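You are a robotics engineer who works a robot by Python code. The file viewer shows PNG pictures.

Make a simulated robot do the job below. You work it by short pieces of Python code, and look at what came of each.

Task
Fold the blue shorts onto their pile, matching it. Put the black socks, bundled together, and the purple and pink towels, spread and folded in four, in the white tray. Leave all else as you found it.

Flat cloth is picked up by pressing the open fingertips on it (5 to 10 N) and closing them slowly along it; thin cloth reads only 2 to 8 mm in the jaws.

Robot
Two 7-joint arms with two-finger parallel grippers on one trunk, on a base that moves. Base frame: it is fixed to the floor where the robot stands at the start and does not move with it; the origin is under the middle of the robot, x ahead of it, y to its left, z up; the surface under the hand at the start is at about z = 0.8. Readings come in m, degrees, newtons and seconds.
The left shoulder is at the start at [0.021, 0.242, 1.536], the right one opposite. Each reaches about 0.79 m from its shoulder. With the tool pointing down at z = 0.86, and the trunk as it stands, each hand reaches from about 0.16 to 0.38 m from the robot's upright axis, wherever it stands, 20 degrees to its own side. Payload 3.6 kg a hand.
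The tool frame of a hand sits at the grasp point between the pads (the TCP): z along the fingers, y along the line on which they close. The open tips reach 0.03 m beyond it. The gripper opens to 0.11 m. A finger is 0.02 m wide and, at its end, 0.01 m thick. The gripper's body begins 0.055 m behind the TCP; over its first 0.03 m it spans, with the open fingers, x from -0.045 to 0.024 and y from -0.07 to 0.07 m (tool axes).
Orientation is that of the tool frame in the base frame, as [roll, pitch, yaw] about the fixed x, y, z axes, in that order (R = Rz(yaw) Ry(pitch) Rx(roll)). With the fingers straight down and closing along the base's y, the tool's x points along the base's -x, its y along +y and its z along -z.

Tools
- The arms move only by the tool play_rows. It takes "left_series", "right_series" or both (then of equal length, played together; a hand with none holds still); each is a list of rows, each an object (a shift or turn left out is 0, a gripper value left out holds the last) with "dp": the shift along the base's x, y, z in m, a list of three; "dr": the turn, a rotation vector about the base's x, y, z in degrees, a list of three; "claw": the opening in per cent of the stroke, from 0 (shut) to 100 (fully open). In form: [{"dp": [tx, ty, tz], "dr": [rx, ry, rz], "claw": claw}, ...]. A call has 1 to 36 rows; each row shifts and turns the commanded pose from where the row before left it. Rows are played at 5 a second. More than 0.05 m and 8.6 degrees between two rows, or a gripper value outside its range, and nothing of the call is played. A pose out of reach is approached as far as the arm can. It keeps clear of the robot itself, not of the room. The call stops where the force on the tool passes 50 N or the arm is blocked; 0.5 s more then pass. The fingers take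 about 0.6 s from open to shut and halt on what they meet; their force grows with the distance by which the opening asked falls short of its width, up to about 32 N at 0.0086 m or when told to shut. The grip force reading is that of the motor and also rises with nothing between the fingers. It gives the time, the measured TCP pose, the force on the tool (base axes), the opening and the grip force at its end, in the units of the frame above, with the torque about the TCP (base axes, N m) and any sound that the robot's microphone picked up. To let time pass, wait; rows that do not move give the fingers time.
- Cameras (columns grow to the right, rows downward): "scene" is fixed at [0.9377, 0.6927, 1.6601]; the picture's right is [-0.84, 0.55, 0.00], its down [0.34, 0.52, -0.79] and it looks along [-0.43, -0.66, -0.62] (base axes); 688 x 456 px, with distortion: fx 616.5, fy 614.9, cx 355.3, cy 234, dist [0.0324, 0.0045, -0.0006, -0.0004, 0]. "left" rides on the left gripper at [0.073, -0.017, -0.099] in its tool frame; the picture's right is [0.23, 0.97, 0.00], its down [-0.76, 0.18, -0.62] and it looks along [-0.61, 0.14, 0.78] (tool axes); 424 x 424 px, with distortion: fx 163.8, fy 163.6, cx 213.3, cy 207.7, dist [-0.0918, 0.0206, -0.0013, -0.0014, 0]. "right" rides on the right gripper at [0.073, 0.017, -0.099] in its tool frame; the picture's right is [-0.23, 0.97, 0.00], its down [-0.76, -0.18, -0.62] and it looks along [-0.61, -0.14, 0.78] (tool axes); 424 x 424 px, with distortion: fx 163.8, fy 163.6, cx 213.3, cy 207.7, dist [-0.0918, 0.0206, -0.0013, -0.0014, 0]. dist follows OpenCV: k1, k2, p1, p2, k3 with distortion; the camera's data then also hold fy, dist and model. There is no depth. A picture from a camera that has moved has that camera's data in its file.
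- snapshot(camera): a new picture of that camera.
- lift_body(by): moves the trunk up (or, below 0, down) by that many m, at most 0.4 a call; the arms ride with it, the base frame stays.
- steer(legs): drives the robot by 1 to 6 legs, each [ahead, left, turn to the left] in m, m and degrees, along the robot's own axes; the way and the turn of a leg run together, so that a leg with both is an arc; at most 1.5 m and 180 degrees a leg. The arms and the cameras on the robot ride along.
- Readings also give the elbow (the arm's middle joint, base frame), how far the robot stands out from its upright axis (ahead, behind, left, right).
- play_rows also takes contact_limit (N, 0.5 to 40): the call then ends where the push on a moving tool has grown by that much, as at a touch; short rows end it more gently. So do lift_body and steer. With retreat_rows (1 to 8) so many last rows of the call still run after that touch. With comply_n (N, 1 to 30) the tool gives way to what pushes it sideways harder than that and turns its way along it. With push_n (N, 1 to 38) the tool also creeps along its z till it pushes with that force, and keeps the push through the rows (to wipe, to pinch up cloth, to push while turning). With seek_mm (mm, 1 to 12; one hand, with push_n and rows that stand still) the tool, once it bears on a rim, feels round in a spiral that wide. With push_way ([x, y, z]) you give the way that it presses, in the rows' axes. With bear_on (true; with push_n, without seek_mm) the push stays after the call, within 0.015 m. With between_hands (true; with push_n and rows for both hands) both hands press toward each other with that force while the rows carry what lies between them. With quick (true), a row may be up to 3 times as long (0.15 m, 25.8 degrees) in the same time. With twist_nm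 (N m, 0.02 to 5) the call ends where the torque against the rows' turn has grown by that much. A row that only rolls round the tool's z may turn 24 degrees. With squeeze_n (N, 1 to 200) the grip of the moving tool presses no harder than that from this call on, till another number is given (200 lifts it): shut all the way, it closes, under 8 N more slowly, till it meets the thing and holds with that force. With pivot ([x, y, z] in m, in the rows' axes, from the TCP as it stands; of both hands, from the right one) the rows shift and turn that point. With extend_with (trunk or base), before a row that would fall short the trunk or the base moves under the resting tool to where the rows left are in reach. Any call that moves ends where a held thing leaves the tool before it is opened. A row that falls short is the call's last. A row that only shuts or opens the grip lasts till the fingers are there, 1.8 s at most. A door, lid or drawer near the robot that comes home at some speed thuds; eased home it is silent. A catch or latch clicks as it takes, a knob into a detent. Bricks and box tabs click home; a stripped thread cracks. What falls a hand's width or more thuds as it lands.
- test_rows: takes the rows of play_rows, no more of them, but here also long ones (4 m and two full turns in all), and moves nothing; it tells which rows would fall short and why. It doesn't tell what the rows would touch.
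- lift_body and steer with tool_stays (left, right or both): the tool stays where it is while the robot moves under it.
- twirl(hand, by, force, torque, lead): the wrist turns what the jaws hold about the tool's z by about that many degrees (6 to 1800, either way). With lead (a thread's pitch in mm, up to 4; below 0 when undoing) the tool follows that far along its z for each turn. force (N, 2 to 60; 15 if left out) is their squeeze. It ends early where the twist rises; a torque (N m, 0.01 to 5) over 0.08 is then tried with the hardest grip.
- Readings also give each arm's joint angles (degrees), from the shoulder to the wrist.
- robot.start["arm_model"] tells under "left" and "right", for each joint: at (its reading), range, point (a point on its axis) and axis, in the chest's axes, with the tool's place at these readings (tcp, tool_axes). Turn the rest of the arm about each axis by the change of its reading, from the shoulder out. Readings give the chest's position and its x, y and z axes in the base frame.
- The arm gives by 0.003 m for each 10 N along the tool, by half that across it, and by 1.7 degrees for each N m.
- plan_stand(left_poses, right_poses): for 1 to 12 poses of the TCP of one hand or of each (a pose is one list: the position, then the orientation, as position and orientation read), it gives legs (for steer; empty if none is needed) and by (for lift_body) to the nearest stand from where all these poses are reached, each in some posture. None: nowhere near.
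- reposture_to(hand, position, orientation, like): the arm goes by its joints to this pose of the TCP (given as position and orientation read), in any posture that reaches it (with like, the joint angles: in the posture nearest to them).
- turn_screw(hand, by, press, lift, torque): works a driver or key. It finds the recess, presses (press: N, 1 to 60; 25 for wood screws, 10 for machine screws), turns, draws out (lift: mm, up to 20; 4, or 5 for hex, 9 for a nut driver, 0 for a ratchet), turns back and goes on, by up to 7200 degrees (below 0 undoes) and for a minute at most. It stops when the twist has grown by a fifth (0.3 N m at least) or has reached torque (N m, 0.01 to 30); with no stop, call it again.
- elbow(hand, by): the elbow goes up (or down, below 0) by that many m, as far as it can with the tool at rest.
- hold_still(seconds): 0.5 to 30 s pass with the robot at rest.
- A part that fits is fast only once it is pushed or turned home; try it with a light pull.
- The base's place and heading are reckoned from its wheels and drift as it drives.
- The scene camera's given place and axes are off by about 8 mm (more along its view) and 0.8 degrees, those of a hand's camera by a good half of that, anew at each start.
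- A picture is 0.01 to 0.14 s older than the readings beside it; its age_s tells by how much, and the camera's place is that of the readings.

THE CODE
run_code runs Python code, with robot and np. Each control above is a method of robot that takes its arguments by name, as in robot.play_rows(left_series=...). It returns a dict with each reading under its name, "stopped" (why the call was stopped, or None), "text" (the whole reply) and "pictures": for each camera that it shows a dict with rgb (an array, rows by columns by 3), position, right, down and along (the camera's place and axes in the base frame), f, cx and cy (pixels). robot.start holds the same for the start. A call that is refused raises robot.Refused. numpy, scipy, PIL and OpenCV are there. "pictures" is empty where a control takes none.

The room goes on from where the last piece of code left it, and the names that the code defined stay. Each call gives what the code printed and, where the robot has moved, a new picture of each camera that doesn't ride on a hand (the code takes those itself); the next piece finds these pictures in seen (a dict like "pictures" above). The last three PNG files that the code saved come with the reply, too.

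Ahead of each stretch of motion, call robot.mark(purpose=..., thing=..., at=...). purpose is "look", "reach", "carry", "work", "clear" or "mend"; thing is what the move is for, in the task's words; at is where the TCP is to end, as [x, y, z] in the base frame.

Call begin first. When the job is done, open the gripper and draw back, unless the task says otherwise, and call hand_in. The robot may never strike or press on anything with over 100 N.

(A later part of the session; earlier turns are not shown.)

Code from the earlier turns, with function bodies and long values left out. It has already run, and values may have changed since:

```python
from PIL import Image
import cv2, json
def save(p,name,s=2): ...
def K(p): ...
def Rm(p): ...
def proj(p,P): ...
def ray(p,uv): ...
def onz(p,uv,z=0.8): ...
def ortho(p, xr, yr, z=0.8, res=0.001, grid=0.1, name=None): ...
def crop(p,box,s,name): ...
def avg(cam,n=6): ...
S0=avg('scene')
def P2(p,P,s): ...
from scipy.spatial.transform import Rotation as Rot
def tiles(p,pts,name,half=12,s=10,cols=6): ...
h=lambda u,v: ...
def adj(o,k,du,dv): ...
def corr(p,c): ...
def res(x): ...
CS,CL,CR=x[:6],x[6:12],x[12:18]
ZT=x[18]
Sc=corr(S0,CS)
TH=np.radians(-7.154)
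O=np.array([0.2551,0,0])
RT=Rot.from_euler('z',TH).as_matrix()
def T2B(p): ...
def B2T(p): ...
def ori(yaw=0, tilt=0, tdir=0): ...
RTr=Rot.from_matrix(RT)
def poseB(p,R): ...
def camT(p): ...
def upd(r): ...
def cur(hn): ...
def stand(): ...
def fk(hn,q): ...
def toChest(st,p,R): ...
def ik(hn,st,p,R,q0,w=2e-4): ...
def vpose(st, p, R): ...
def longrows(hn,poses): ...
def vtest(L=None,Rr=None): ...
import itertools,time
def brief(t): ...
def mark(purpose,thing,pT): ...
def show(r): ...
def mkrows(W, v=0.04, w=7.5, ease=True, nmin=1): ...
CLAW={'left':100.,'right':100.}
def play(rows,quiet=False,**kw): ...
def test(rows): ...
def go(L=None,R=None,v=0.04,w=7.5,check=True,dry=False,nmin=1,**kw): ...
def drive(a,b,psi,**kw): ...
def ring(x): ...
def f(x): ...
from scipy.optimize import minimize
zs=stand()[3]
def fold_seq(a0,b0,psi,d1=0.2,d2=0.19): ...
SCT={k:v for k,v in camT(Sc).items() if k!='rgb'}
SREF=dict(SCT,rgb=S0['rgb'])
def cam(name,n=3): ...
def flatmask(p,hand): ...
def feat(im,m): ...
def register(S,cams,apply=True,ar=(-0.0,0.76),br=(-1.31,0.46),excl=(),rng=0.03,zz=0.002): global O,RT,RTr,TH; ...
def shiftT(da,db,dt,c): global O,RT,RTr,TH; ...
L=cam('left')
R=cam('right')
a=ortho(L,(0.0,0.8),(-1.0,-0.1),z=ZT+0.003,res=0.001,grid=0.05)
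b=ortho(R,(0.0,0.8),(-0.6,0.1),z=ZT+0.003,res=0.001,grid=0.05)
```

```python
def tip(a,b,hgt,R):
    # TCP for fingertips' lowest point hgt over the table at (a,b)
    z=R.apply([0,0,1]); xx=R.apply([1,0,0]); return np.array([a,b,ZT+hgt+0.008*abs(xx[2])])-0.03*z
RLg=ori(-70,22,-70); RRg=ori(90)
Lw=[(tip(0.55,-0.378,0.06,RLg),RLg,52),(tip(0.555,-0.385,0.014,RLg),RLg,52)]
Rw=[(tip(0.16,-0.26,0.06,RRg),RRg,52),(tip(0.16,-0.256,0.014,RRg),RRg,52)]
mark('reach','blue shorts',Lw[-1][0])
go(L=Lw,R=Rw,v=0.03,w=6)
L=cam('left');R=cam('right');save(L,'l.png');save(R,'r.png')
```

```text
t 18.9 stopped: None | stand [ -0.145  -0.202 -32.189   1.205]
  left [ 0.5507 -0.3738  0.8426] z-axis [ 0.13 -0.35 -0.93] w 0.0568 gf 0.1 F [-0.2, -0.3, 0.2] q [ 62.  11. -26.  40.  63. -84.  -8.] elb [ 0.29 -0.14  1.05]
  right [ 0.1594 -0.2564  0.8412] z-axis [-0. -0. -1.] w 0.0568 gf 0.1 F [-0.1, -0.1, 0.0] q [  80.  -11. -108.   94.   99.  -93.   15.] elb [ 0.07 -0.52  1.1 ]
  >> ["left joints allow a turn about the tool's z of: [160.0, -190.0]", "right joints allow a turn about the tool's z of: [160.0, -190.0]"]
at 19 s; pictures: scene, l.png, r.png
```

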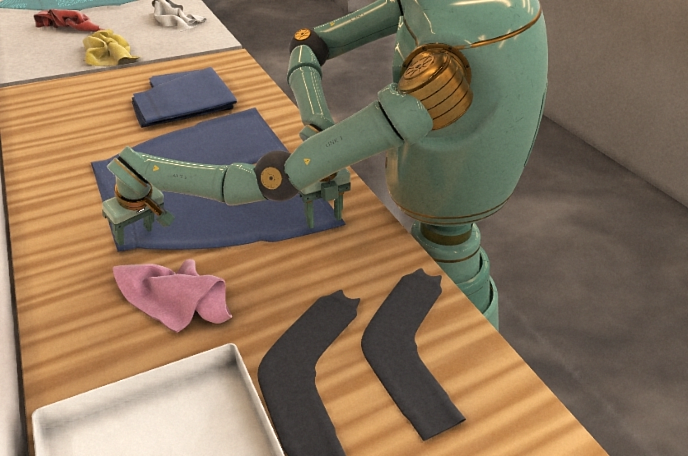

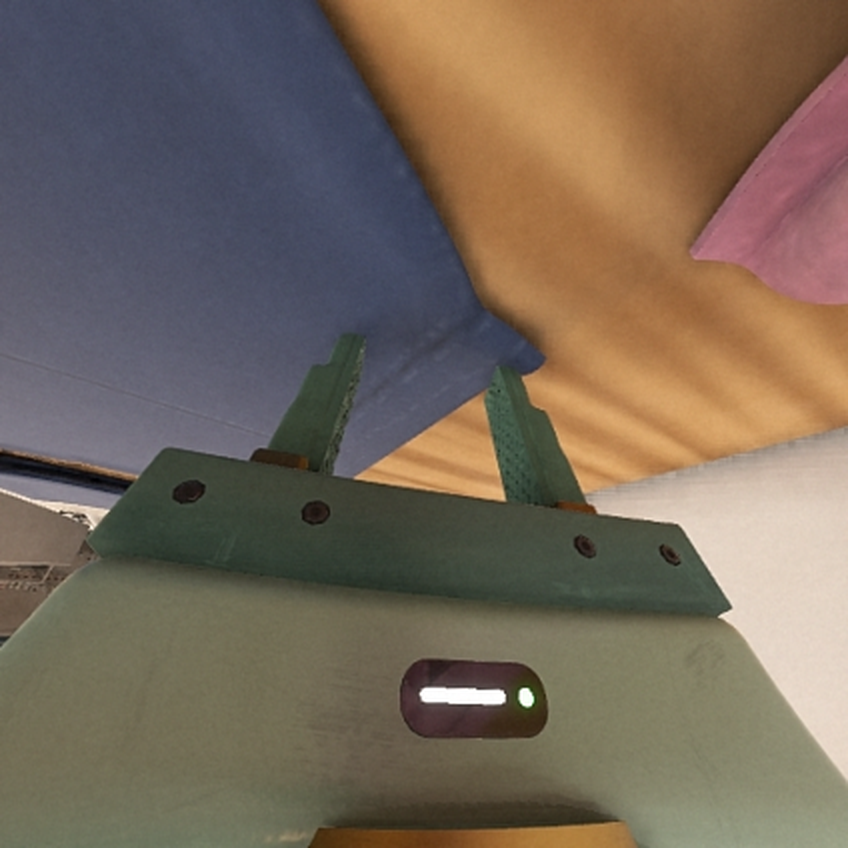

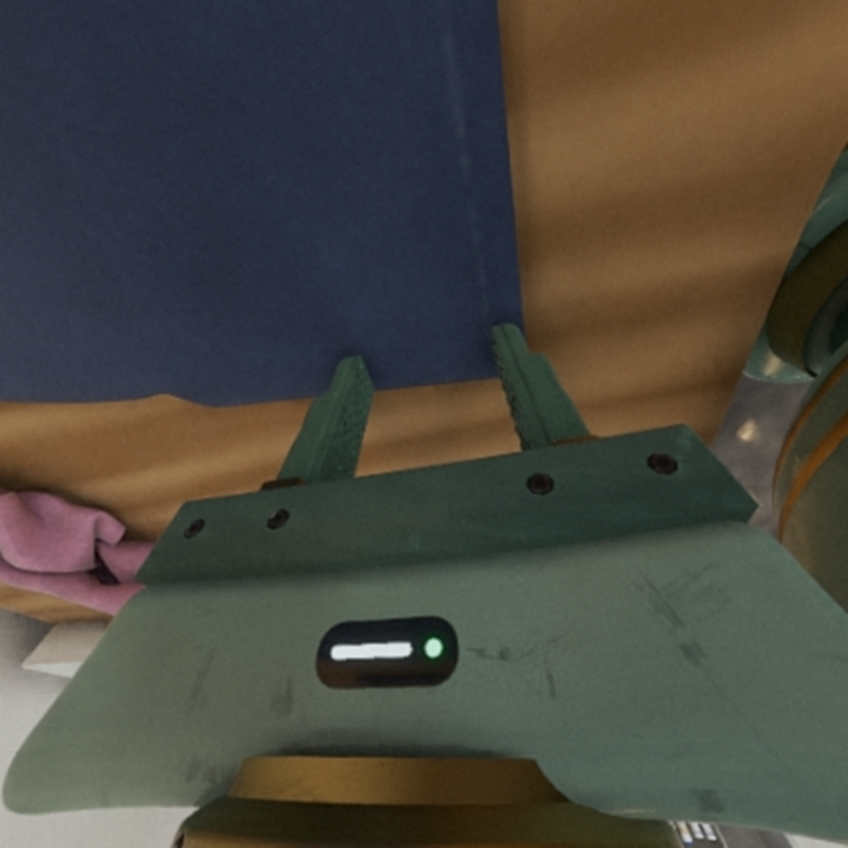

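```python
def pinch(hands,f=7,n0=6,n1=9,shift=None):
    rows={}
    for hn in hands:
        c0=CLAW[hn]; sh=np.zeros(3) if not shift or hn not in shift else RT@np.array(shift[hn],float)/n1
        rows[hn+'_series']=[{'dp':[0,0,0]} for i in range(n0)]+[{'dp':[float(v) for v in sh],'claw':float(c0*(1-(i+1)/n1))} for i in range(n1)]
    return play(rows,push_n=f,push_way=[0,0,-1])
mark('work','blue shorts',tip(0.16,-0.256,0.002,RRg))
r=pinch(['left','right'])
L=cam('left');R=cam('right');save(L,'l.png');save(R,'r.png')
```

```text
t 27.1 stopped: None | stand [ -0.145  -0.202 -32.189   1.205]
  left [ 0.5505 -0.375   0.8342] z-axis [ 0.13 -0.36 -0.93] w 0.0029 gf 25.2 F [-1.0, 0.1, 6.3] q [ 62.  11. -26.  37.  62. -82. -10.] elb [ 0.29 -0.14  1.05]
  right [ 0.1596 -0.2562  0.8318] z-axis [ 0.01 -0.01 -1.  ] w 0.0081 gf 4.9 F [1.2, -2.2, 7.1] q [  79.  -11. -108.   93.   97.  -92.   15.] elb [ 0.07 -0.52  1.1 ]
  >> ["left joints allow a turn about the tool's z of: [160.0, -190.0]", "right joints allow a turn about the tool's z of: [160.0, -180.0]"]
at 27 s; pictures: scene, l.png, r.png
```

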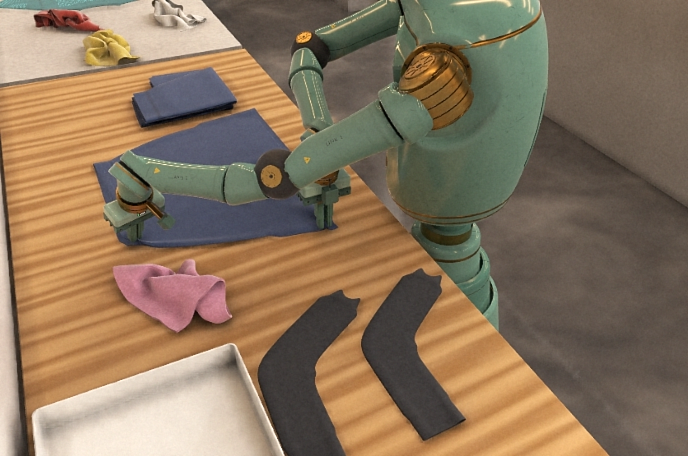

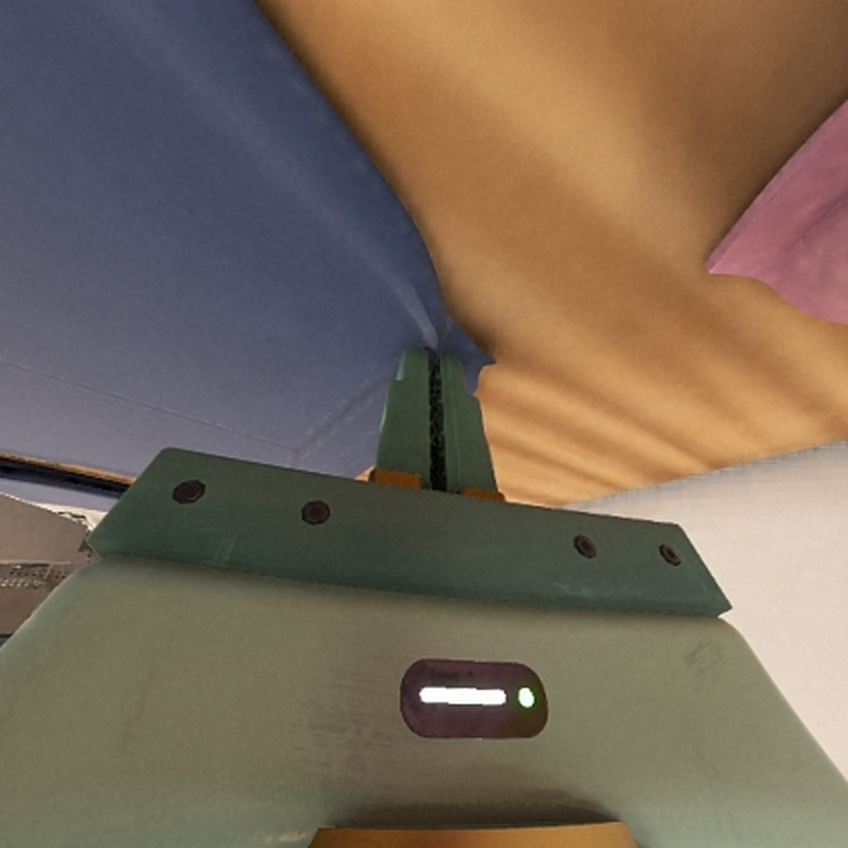

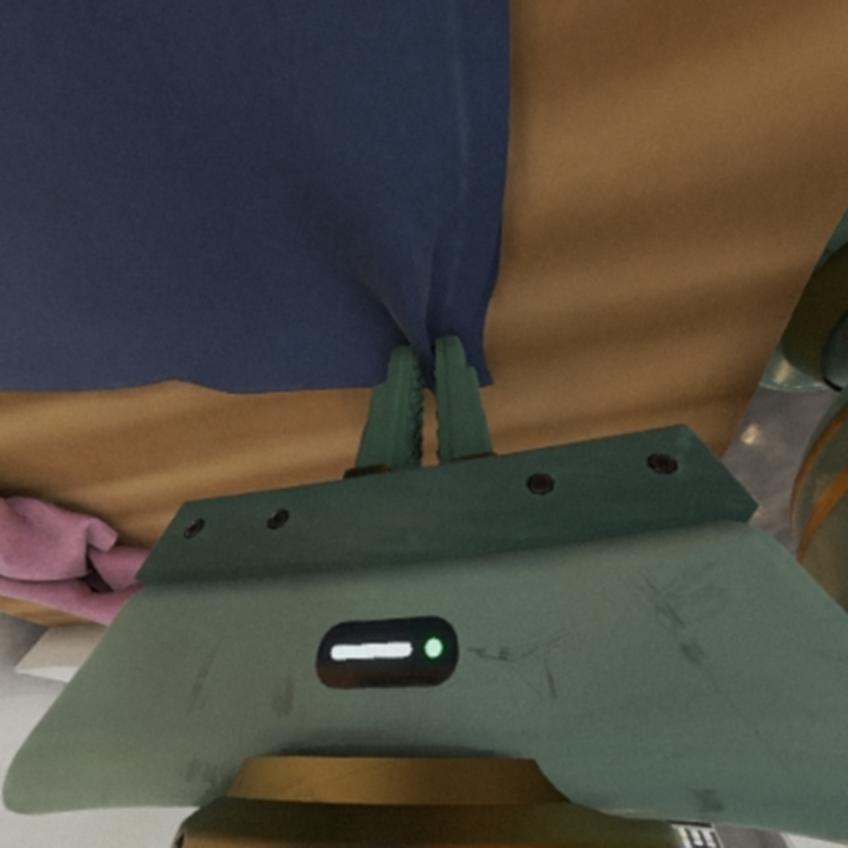

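```python
S=cam('scene'); ortho(S,(0.0,0.8),(-1.3,0.0),z=ZT+0.003,res=0.001,grid=0.05,name='l.png')
RL1=ori(-68,26,-55); RR1=ori(90,15,90)
Lw=[(tip(0.553,-0.392,0.025,RLg),RLg,None),(tip(0.553,-0.465,0.125,RL1),RL1,None)]
Rw=[(tip(0.16,-0.268,0.035,RRg),RRg,None),(tip(0.165,-0.465,0.235,RR1),RR1,None)]
mark('work','blue shorts',Rw[-1][0])
go(L=Lw,R=Rw,v=0.025,w=5)
L=cam('left');R=cam('right');S=cam('scene');save(S,'s.png')
def both(L,R,name='r.png'): Image.fromarray(np.hstack([L['rgb'],R['rgb']])).resize((1696,848),Image.LANCZOS).save(name)
both(L,R)
```

```text
t 30.3 stopped: None | stand [ -0.145  -0.202 -32.189   1.205]
  left [ 0.5451 -0.4539  0.948 ] z-axis [ 0.25 -0.36 -0.9 ] w 0.0029 gf 24.6 F [-1.2, 0.4, -0.1] q [ 72.   4. -28.  42.  57. -90.   6.] elb [ 0.29 -0.18  1.09]
  right [ 0.1643 -0.4729  1.0601] z-axis [-0.    0.26 -0.97] w 0.0035 gf 28.9 F [0.8, -0.3, -1.2] q [  99.   32.  -84.  111.  136. -102.  -12.] elb [-0.05 -0.71  1.21]
  >> ["left joints allow a turn about the tool's z of: [180.0, -180.0]", "right joints allow a turn about the tool's z of: [230.0, -200.0]"]
at 31 s; pictures: scene, l.png, s.png, r.png
```

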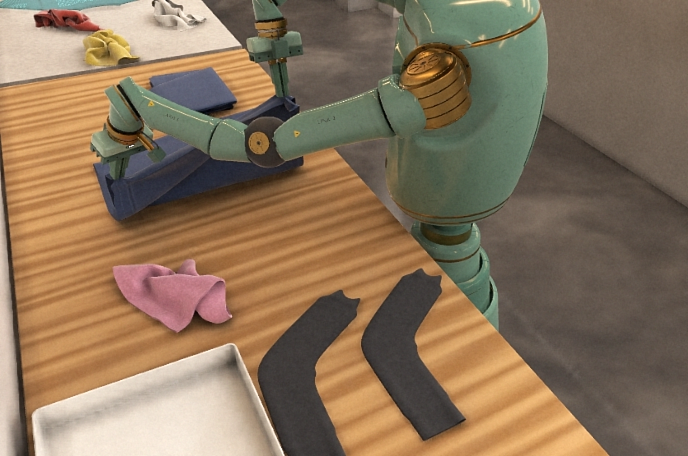

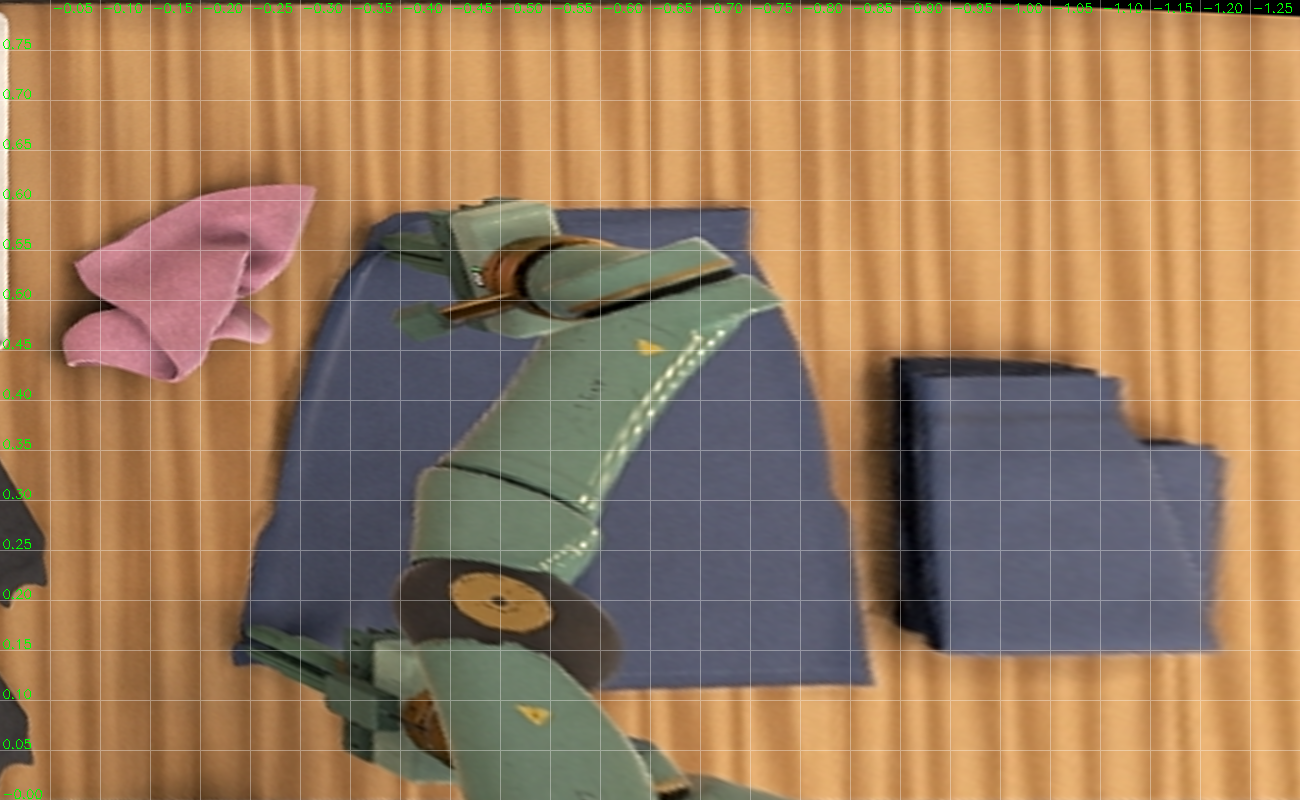

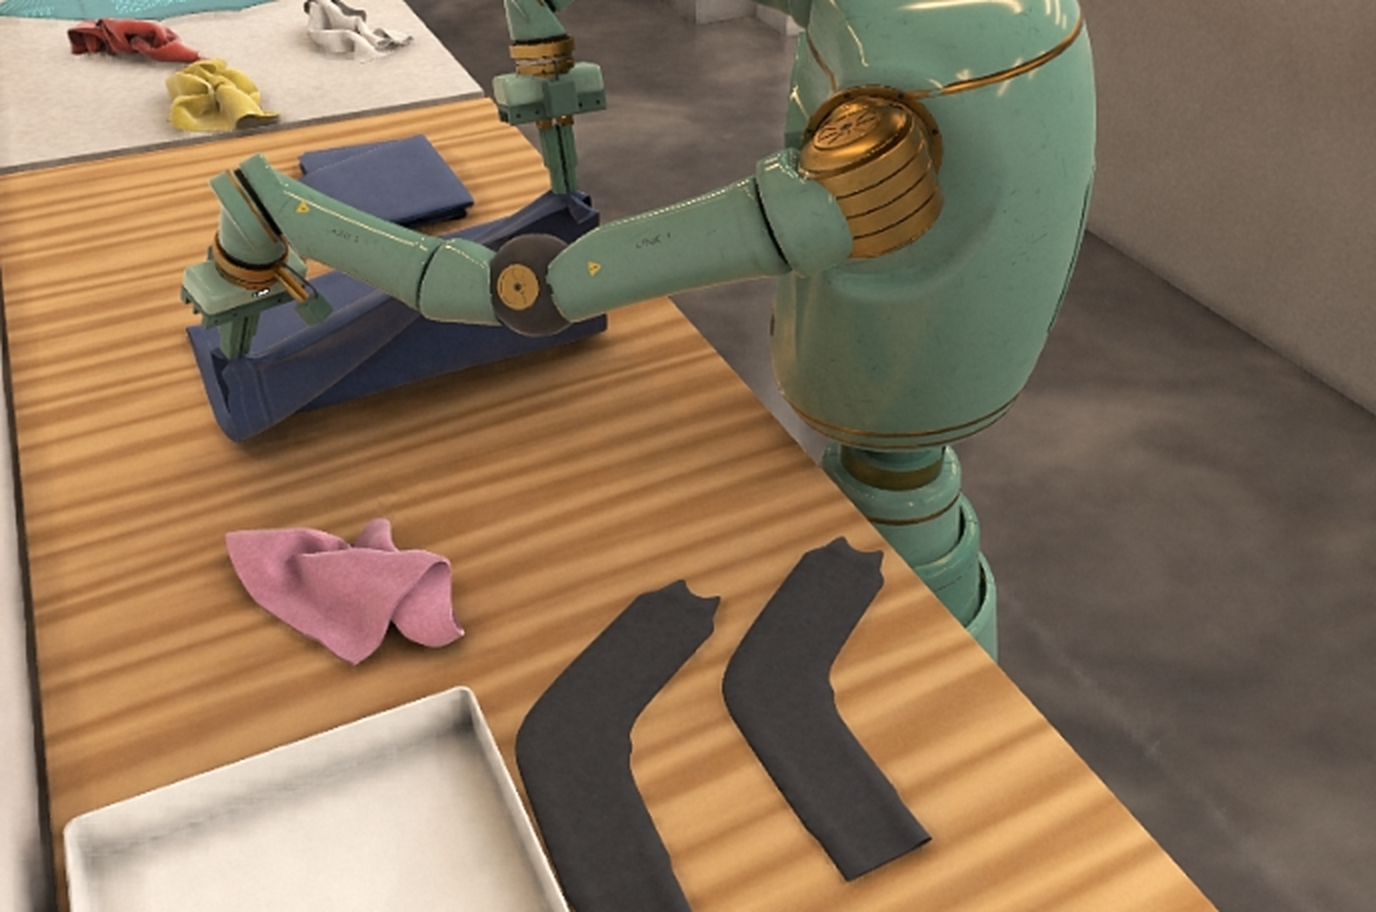

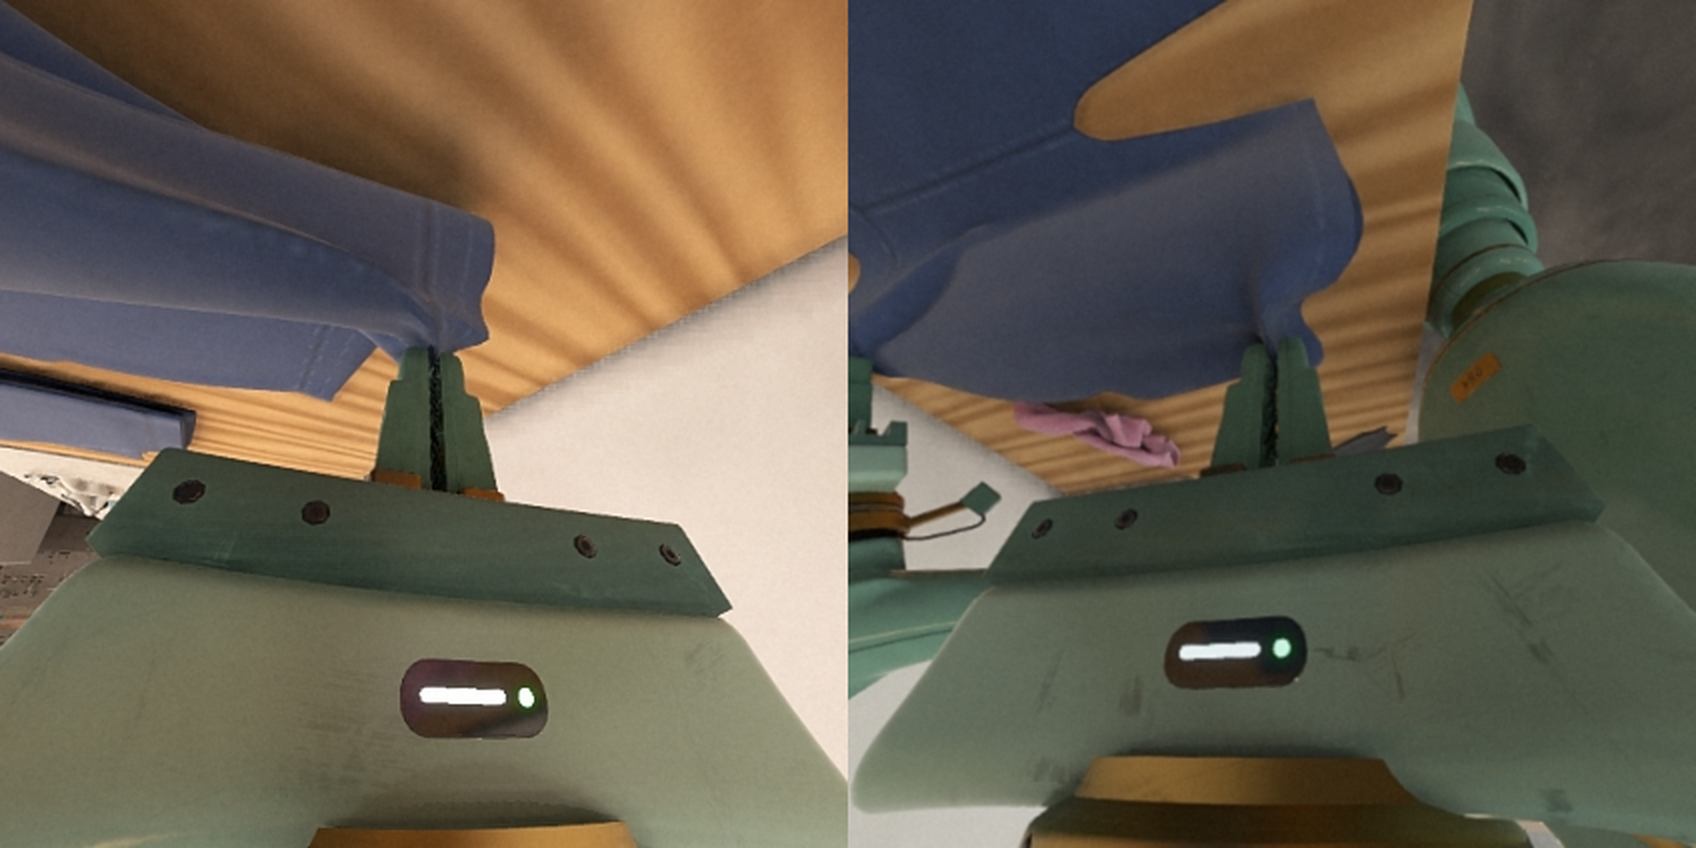

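```python
mark('work','blue shorts',cur('right')[0])
s0=stand()
r=drive(-0.135,s0[1]-0.2,s0[2],tool_stays='both')
S=cam('scene');L=cam('left');R=cam('right');both(L,R)
ortho(S,(0.0,0.8),(-1.3,0.0),z=ZT+0.003,res=0.001,grid=0.05,name='l.png');
```

```text
t 36.0 stopped: None | stand [ -0.129  -0.397 -31.989   1.206]
  left [ 0.547  -0.4445  0.9481] z-axis [ 0.25 -0.35 -0.9 ] w 0.0029 gf 24.7 F [-0.9, 0.0, 0.2] q [  46.   30.  -15.   86.   78. -113.   15.] elb [ 0.3  -0.2   1.01]
  right [ 0.1669 -0.4648  1.06  ] z-axis [-0.    0.26 -0.97] w 0.0035 gf 28.1 F [0.9, -0.3, -1.3] q [104.   2. -88. 110. 128. -90.  12.] elb [ 0.07 -0.79  1.24]
at 36 s; pictures: scene, r.png, l.png
```

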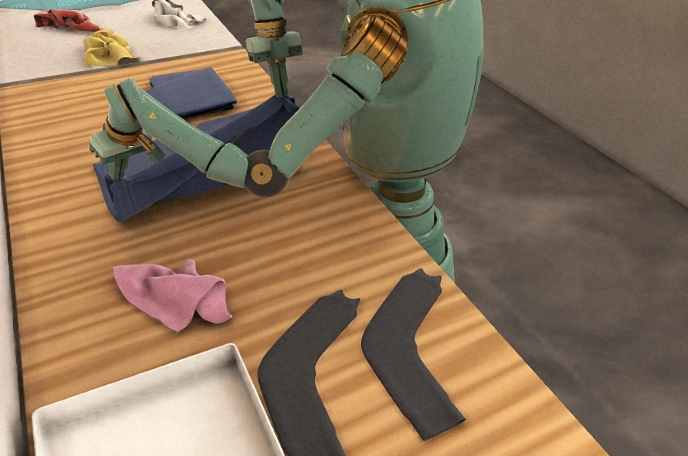

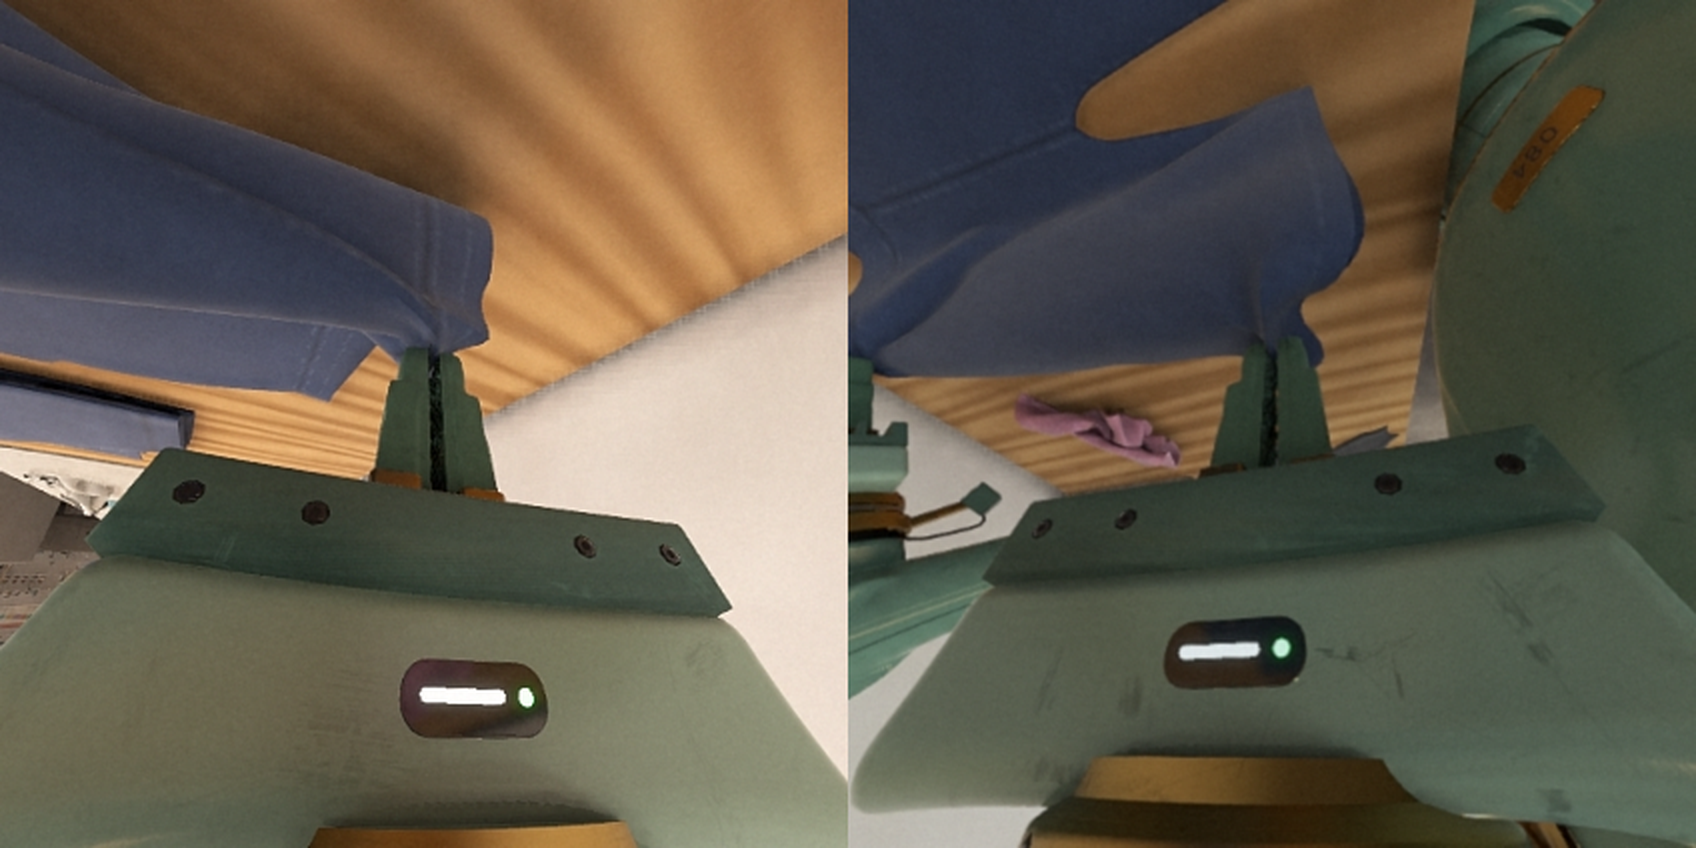

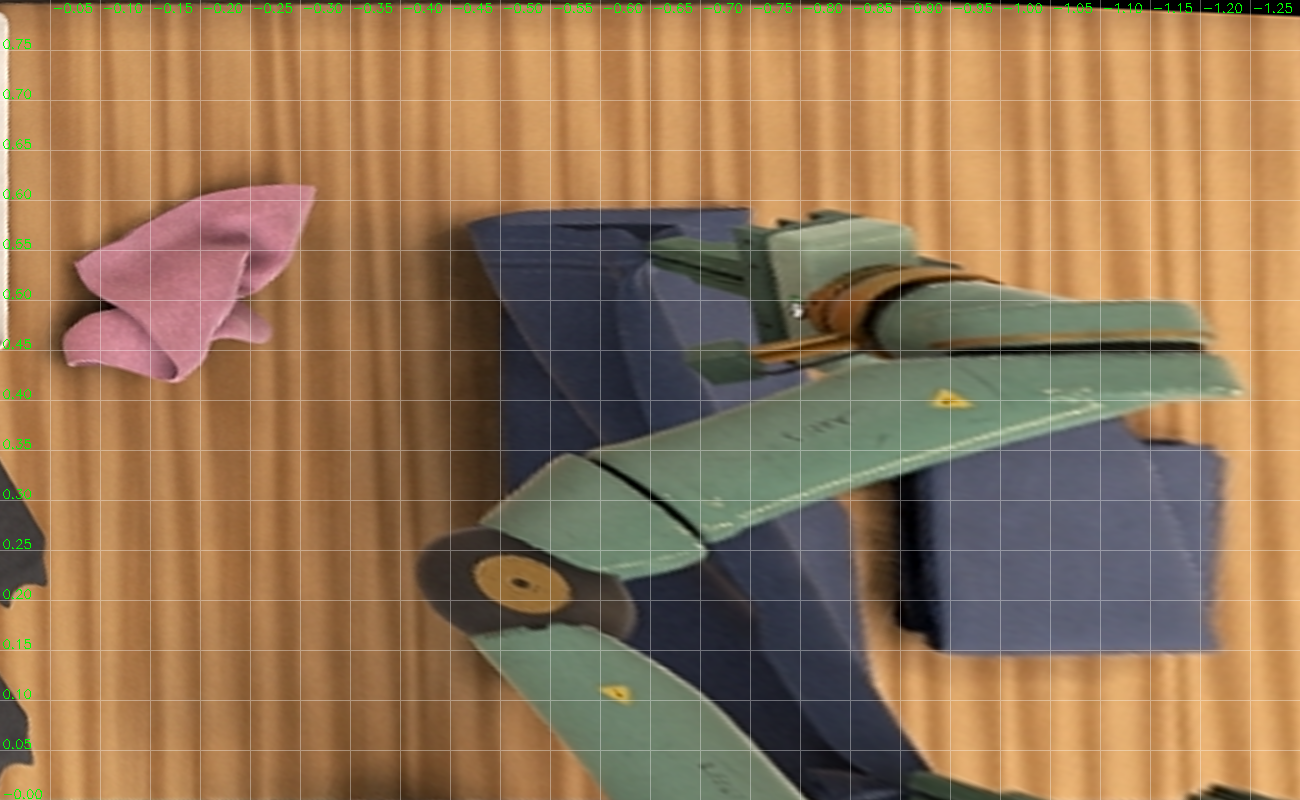

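```python
shiftT(-0.002,-0.009,0,np.array([0.35,-0.45]))
Rw=[(tip(0.178,-0.475,0.272,RR1),ori(90,22,90),None)]
Lw=[(tip(0.55,-0.468,0.127,RL1),ori(-72,22,-45),None)]
mark('work','blue shorts',[0.175,-0.66,1.1])
go(L=Lw,R=Rw,v=0.025,w=5,quiet=True)
s0=stand()
r=drive(s0[0]-0.003,s0[1]-0.18,s0[2],contact_limit=25)
S=cam('scene');L=cam('left');R=cam('right');both(L,R);save(S,'s.png')
ortho(S,(0.0,0.8),(-1.3,0.0),z=ZT+0.003,res=0.001,grid=0.05,name='l.png');
register(S,{'left':L,'right':R},apply=False,excl=[(0.05,0.62,-0.9,-0.5)])
```

```text
t 41.5 stopped: None | stand [ -0.132  -0.577 -32.089   1.205]
  left [ 0.5414 -0.6318  0.9543] z-axis [ 0.27 -0.27 -0.93] w 0.0026 gf 25.3 F [-0.7, -0.1, -0.1] q [  49.   29.  -19.   86.   78. -118.   16.] elb [ 0.3  -0.39  1.01]
  right [ 0.1763 -0.6568  1.0996] z-axis [-0.    0.37 -0.93] w 0.0035 gf 28.5 F [0.4, 0.0, -1.4] q [104.   6. -82. 108. 132. -90.   7.] elb [ 0.05 -0.99  1.24]
register: da 0.0020 db -0.0102 dpsi 0.41 about [ 0.4293 -0.4347] ncc 0.74 16620
at 43 s; pictures: scene, r.png, s.png, l.png
```

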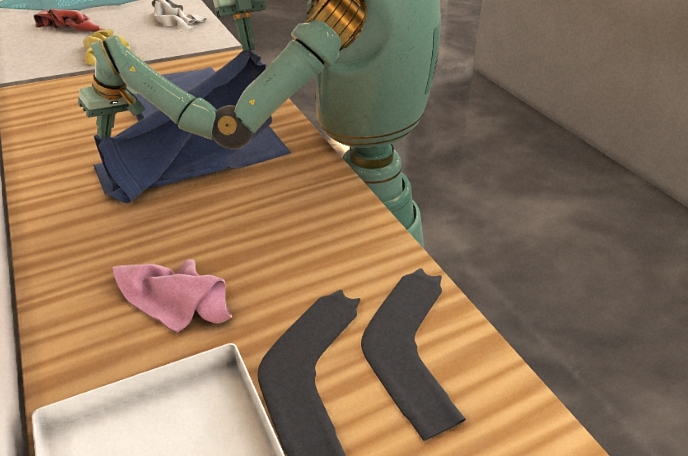

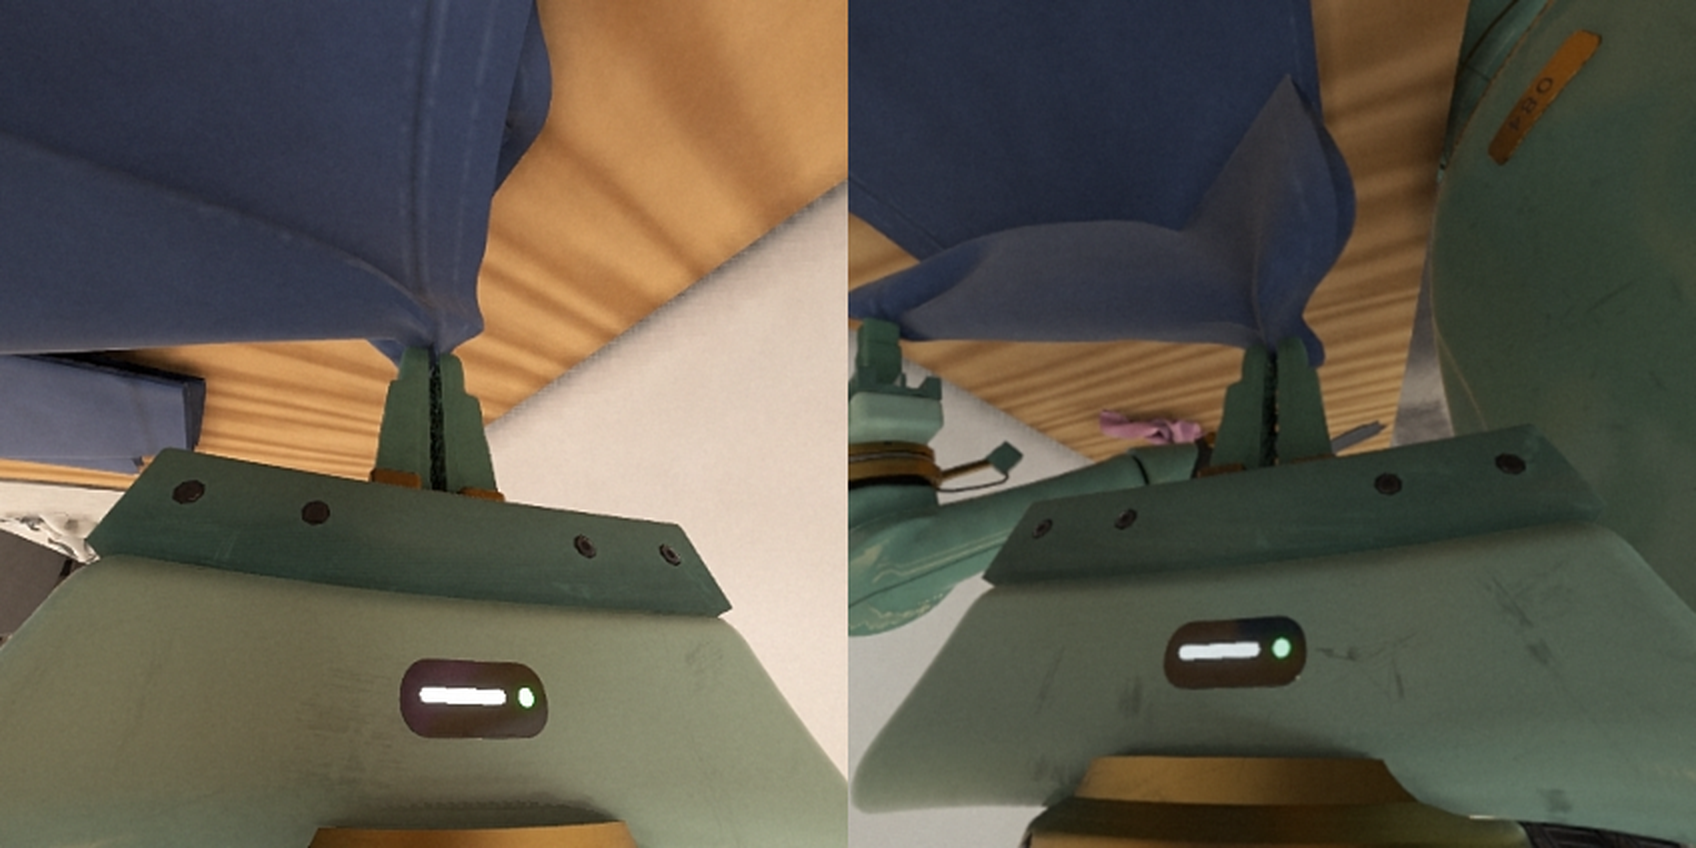

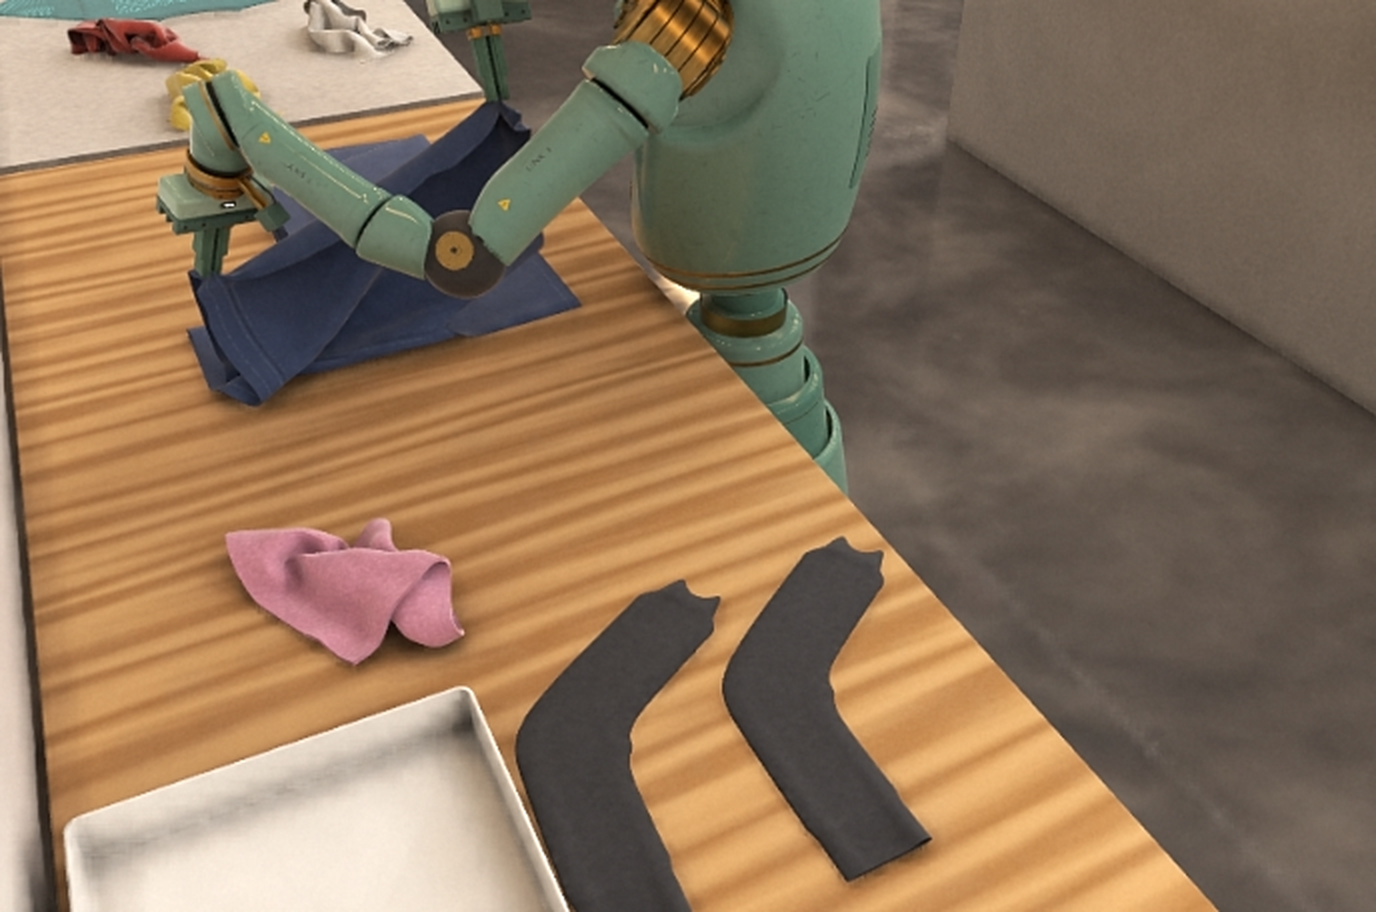

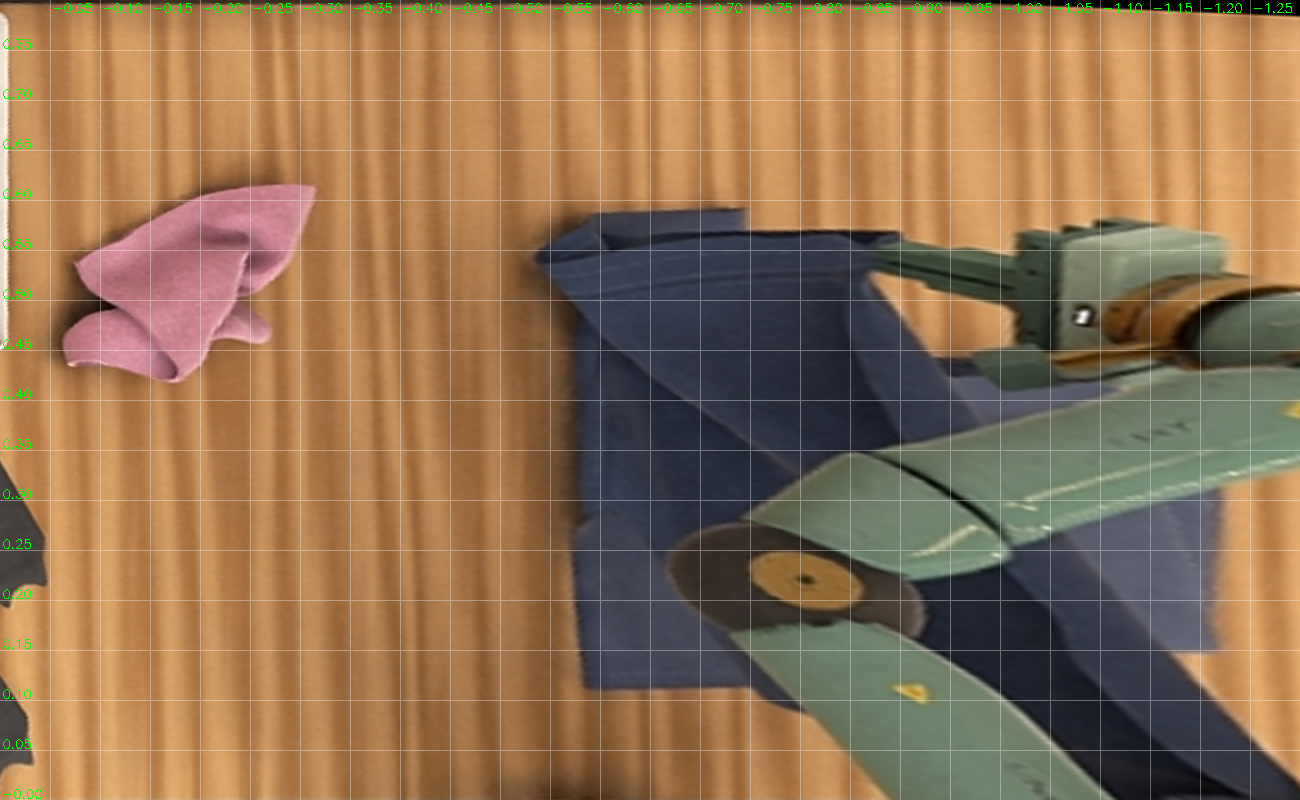

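```python
register(S,{'left':L,'right':R},excl=[(0.05,0.62,-0.9,-0.5)])
L=cam('left');R=cam('right')
for z in (0.80,0.83,0.86): print(z,onz(R,[(220,37)],z), proj(S,onz(R,[(220,37)],z))*2)
print(stand(),cur('left')[0],cur('right')[0])
for tl in [(-72,22,-45),(-80,15,20),(-85,18,50),(-90,20,70),(-90,25,80)]:
    RL2=ori(*tl)
    Lw=[(tip(0.548,-0.66,0.115,RL2),RL2,None),(tip(0.55,-0.70,0.06,RL2),RL2,None),(tip(0.552,-0.725,0.015,RL2),RL2,None)]
    Ra=ori(90,65,90);Rb=ori(90,60,90);Rc=ori(90,35,90)
    Rw=[(tip(0.172,-0.69,0.255,Ra),Ra,None),(tip(0.168,-0.80,0.14,Rb),Rb,None),(tip(0.165,-0.85,0.025,Rc),Rc,None)]
    print(tl,end=' '); go(L=Lw,R=Rw,v=0.025,w=5,dry=True)
```

```text
register: da 0.0020 db -0.0102 dpsi 0.41 about [ 0.4293 -0.4347] ncc 0.74 16620
0.8 [[ 0.138  -0.6869  0.8   ]] [[536.1098 274.2321]]
0.83 [[ 0.1401 -0.6938  0.83  ]] [[531.1553 253.1333]]
0.86 [[ 0.1422 -0.7006  0.86  ]] [[526.1081 231.6524]]
(np.float64(-0.12910014948302498), np.float64(-0.5910469872945419), np.float64(-31.68039624233742), 1.2054) [ 0.5448 -0.6412  0.9543] [ 0.1799 -0.6688  1.0996]
(-72, 22, -45) 21 rows: every row is in reach
(-80, 15, 20) 21 rows: every row is in reach
(-85, 18, 50) 21 rows: every row is in reach
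(-90, 20, 70) 21 rows: l row 17, 18, 19, 20, 21 the arm is stretched 0.012/0.0
(-90, 25, 80) 22 rows: l row 14, 15, 16, 17, 18, 19, 20, 21, 22 the arm is stretched 0.01/0.0
at 43 s; pictures: scene
```

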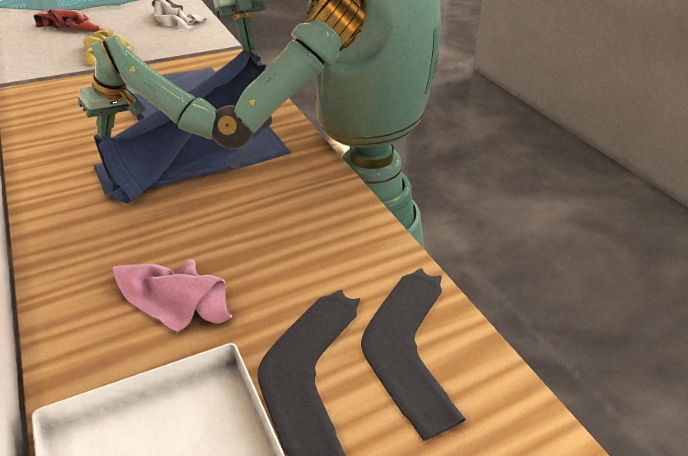

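```python
RL2=ori(-85,18,50); Ra=ori(90,70,90)
Lw=[(tip(0.548,-0.655,0.122,RL2),RL2,None)]
Rw=[(tip(0.175,-0.665,0.27,Ra),Ra,None)]
mark('work','blue shorts',Rw[-1][0])
go(L=Lw,R=Rw,v=0.025,w=6)
S=cam('scene');L=cam('left');R=cam('right');both(L,R);crop(S,(60,20,340,230),5,'s.png')
```

```text
t 45.2 stopped: None | stand [ -0.129  -0.591 -31.68    1.205]
  left [ 0.5427 -0.6626  0.9494] z-axis [ 0.2   0.24 -0.95] w 0.0026 gf 24.7 F [-0.7, -0.1, -0.1] q [  65.   19.  -36.   65.   81. -145.   21.] elb [ 0.32 -0.49  1.06]
  right [ 0.1757 -0.6941  1.0845] z-axis [-0.    0.94 -0.34] w 0.0035 gf 27.9 F [-1.1, -0.2, -1.4] q [ 65.  22. -63. 112. 134. -71. -28.] elb [-0.03 -1.05  1.05]
  >> ["left joints allow a turn about the tool's z of: [190.0, -200.0]", "right joints allow a turn about the tool's z of: [230.0, -180.0]"]
at 46 s; pictures: scene, r.png, s.png
```

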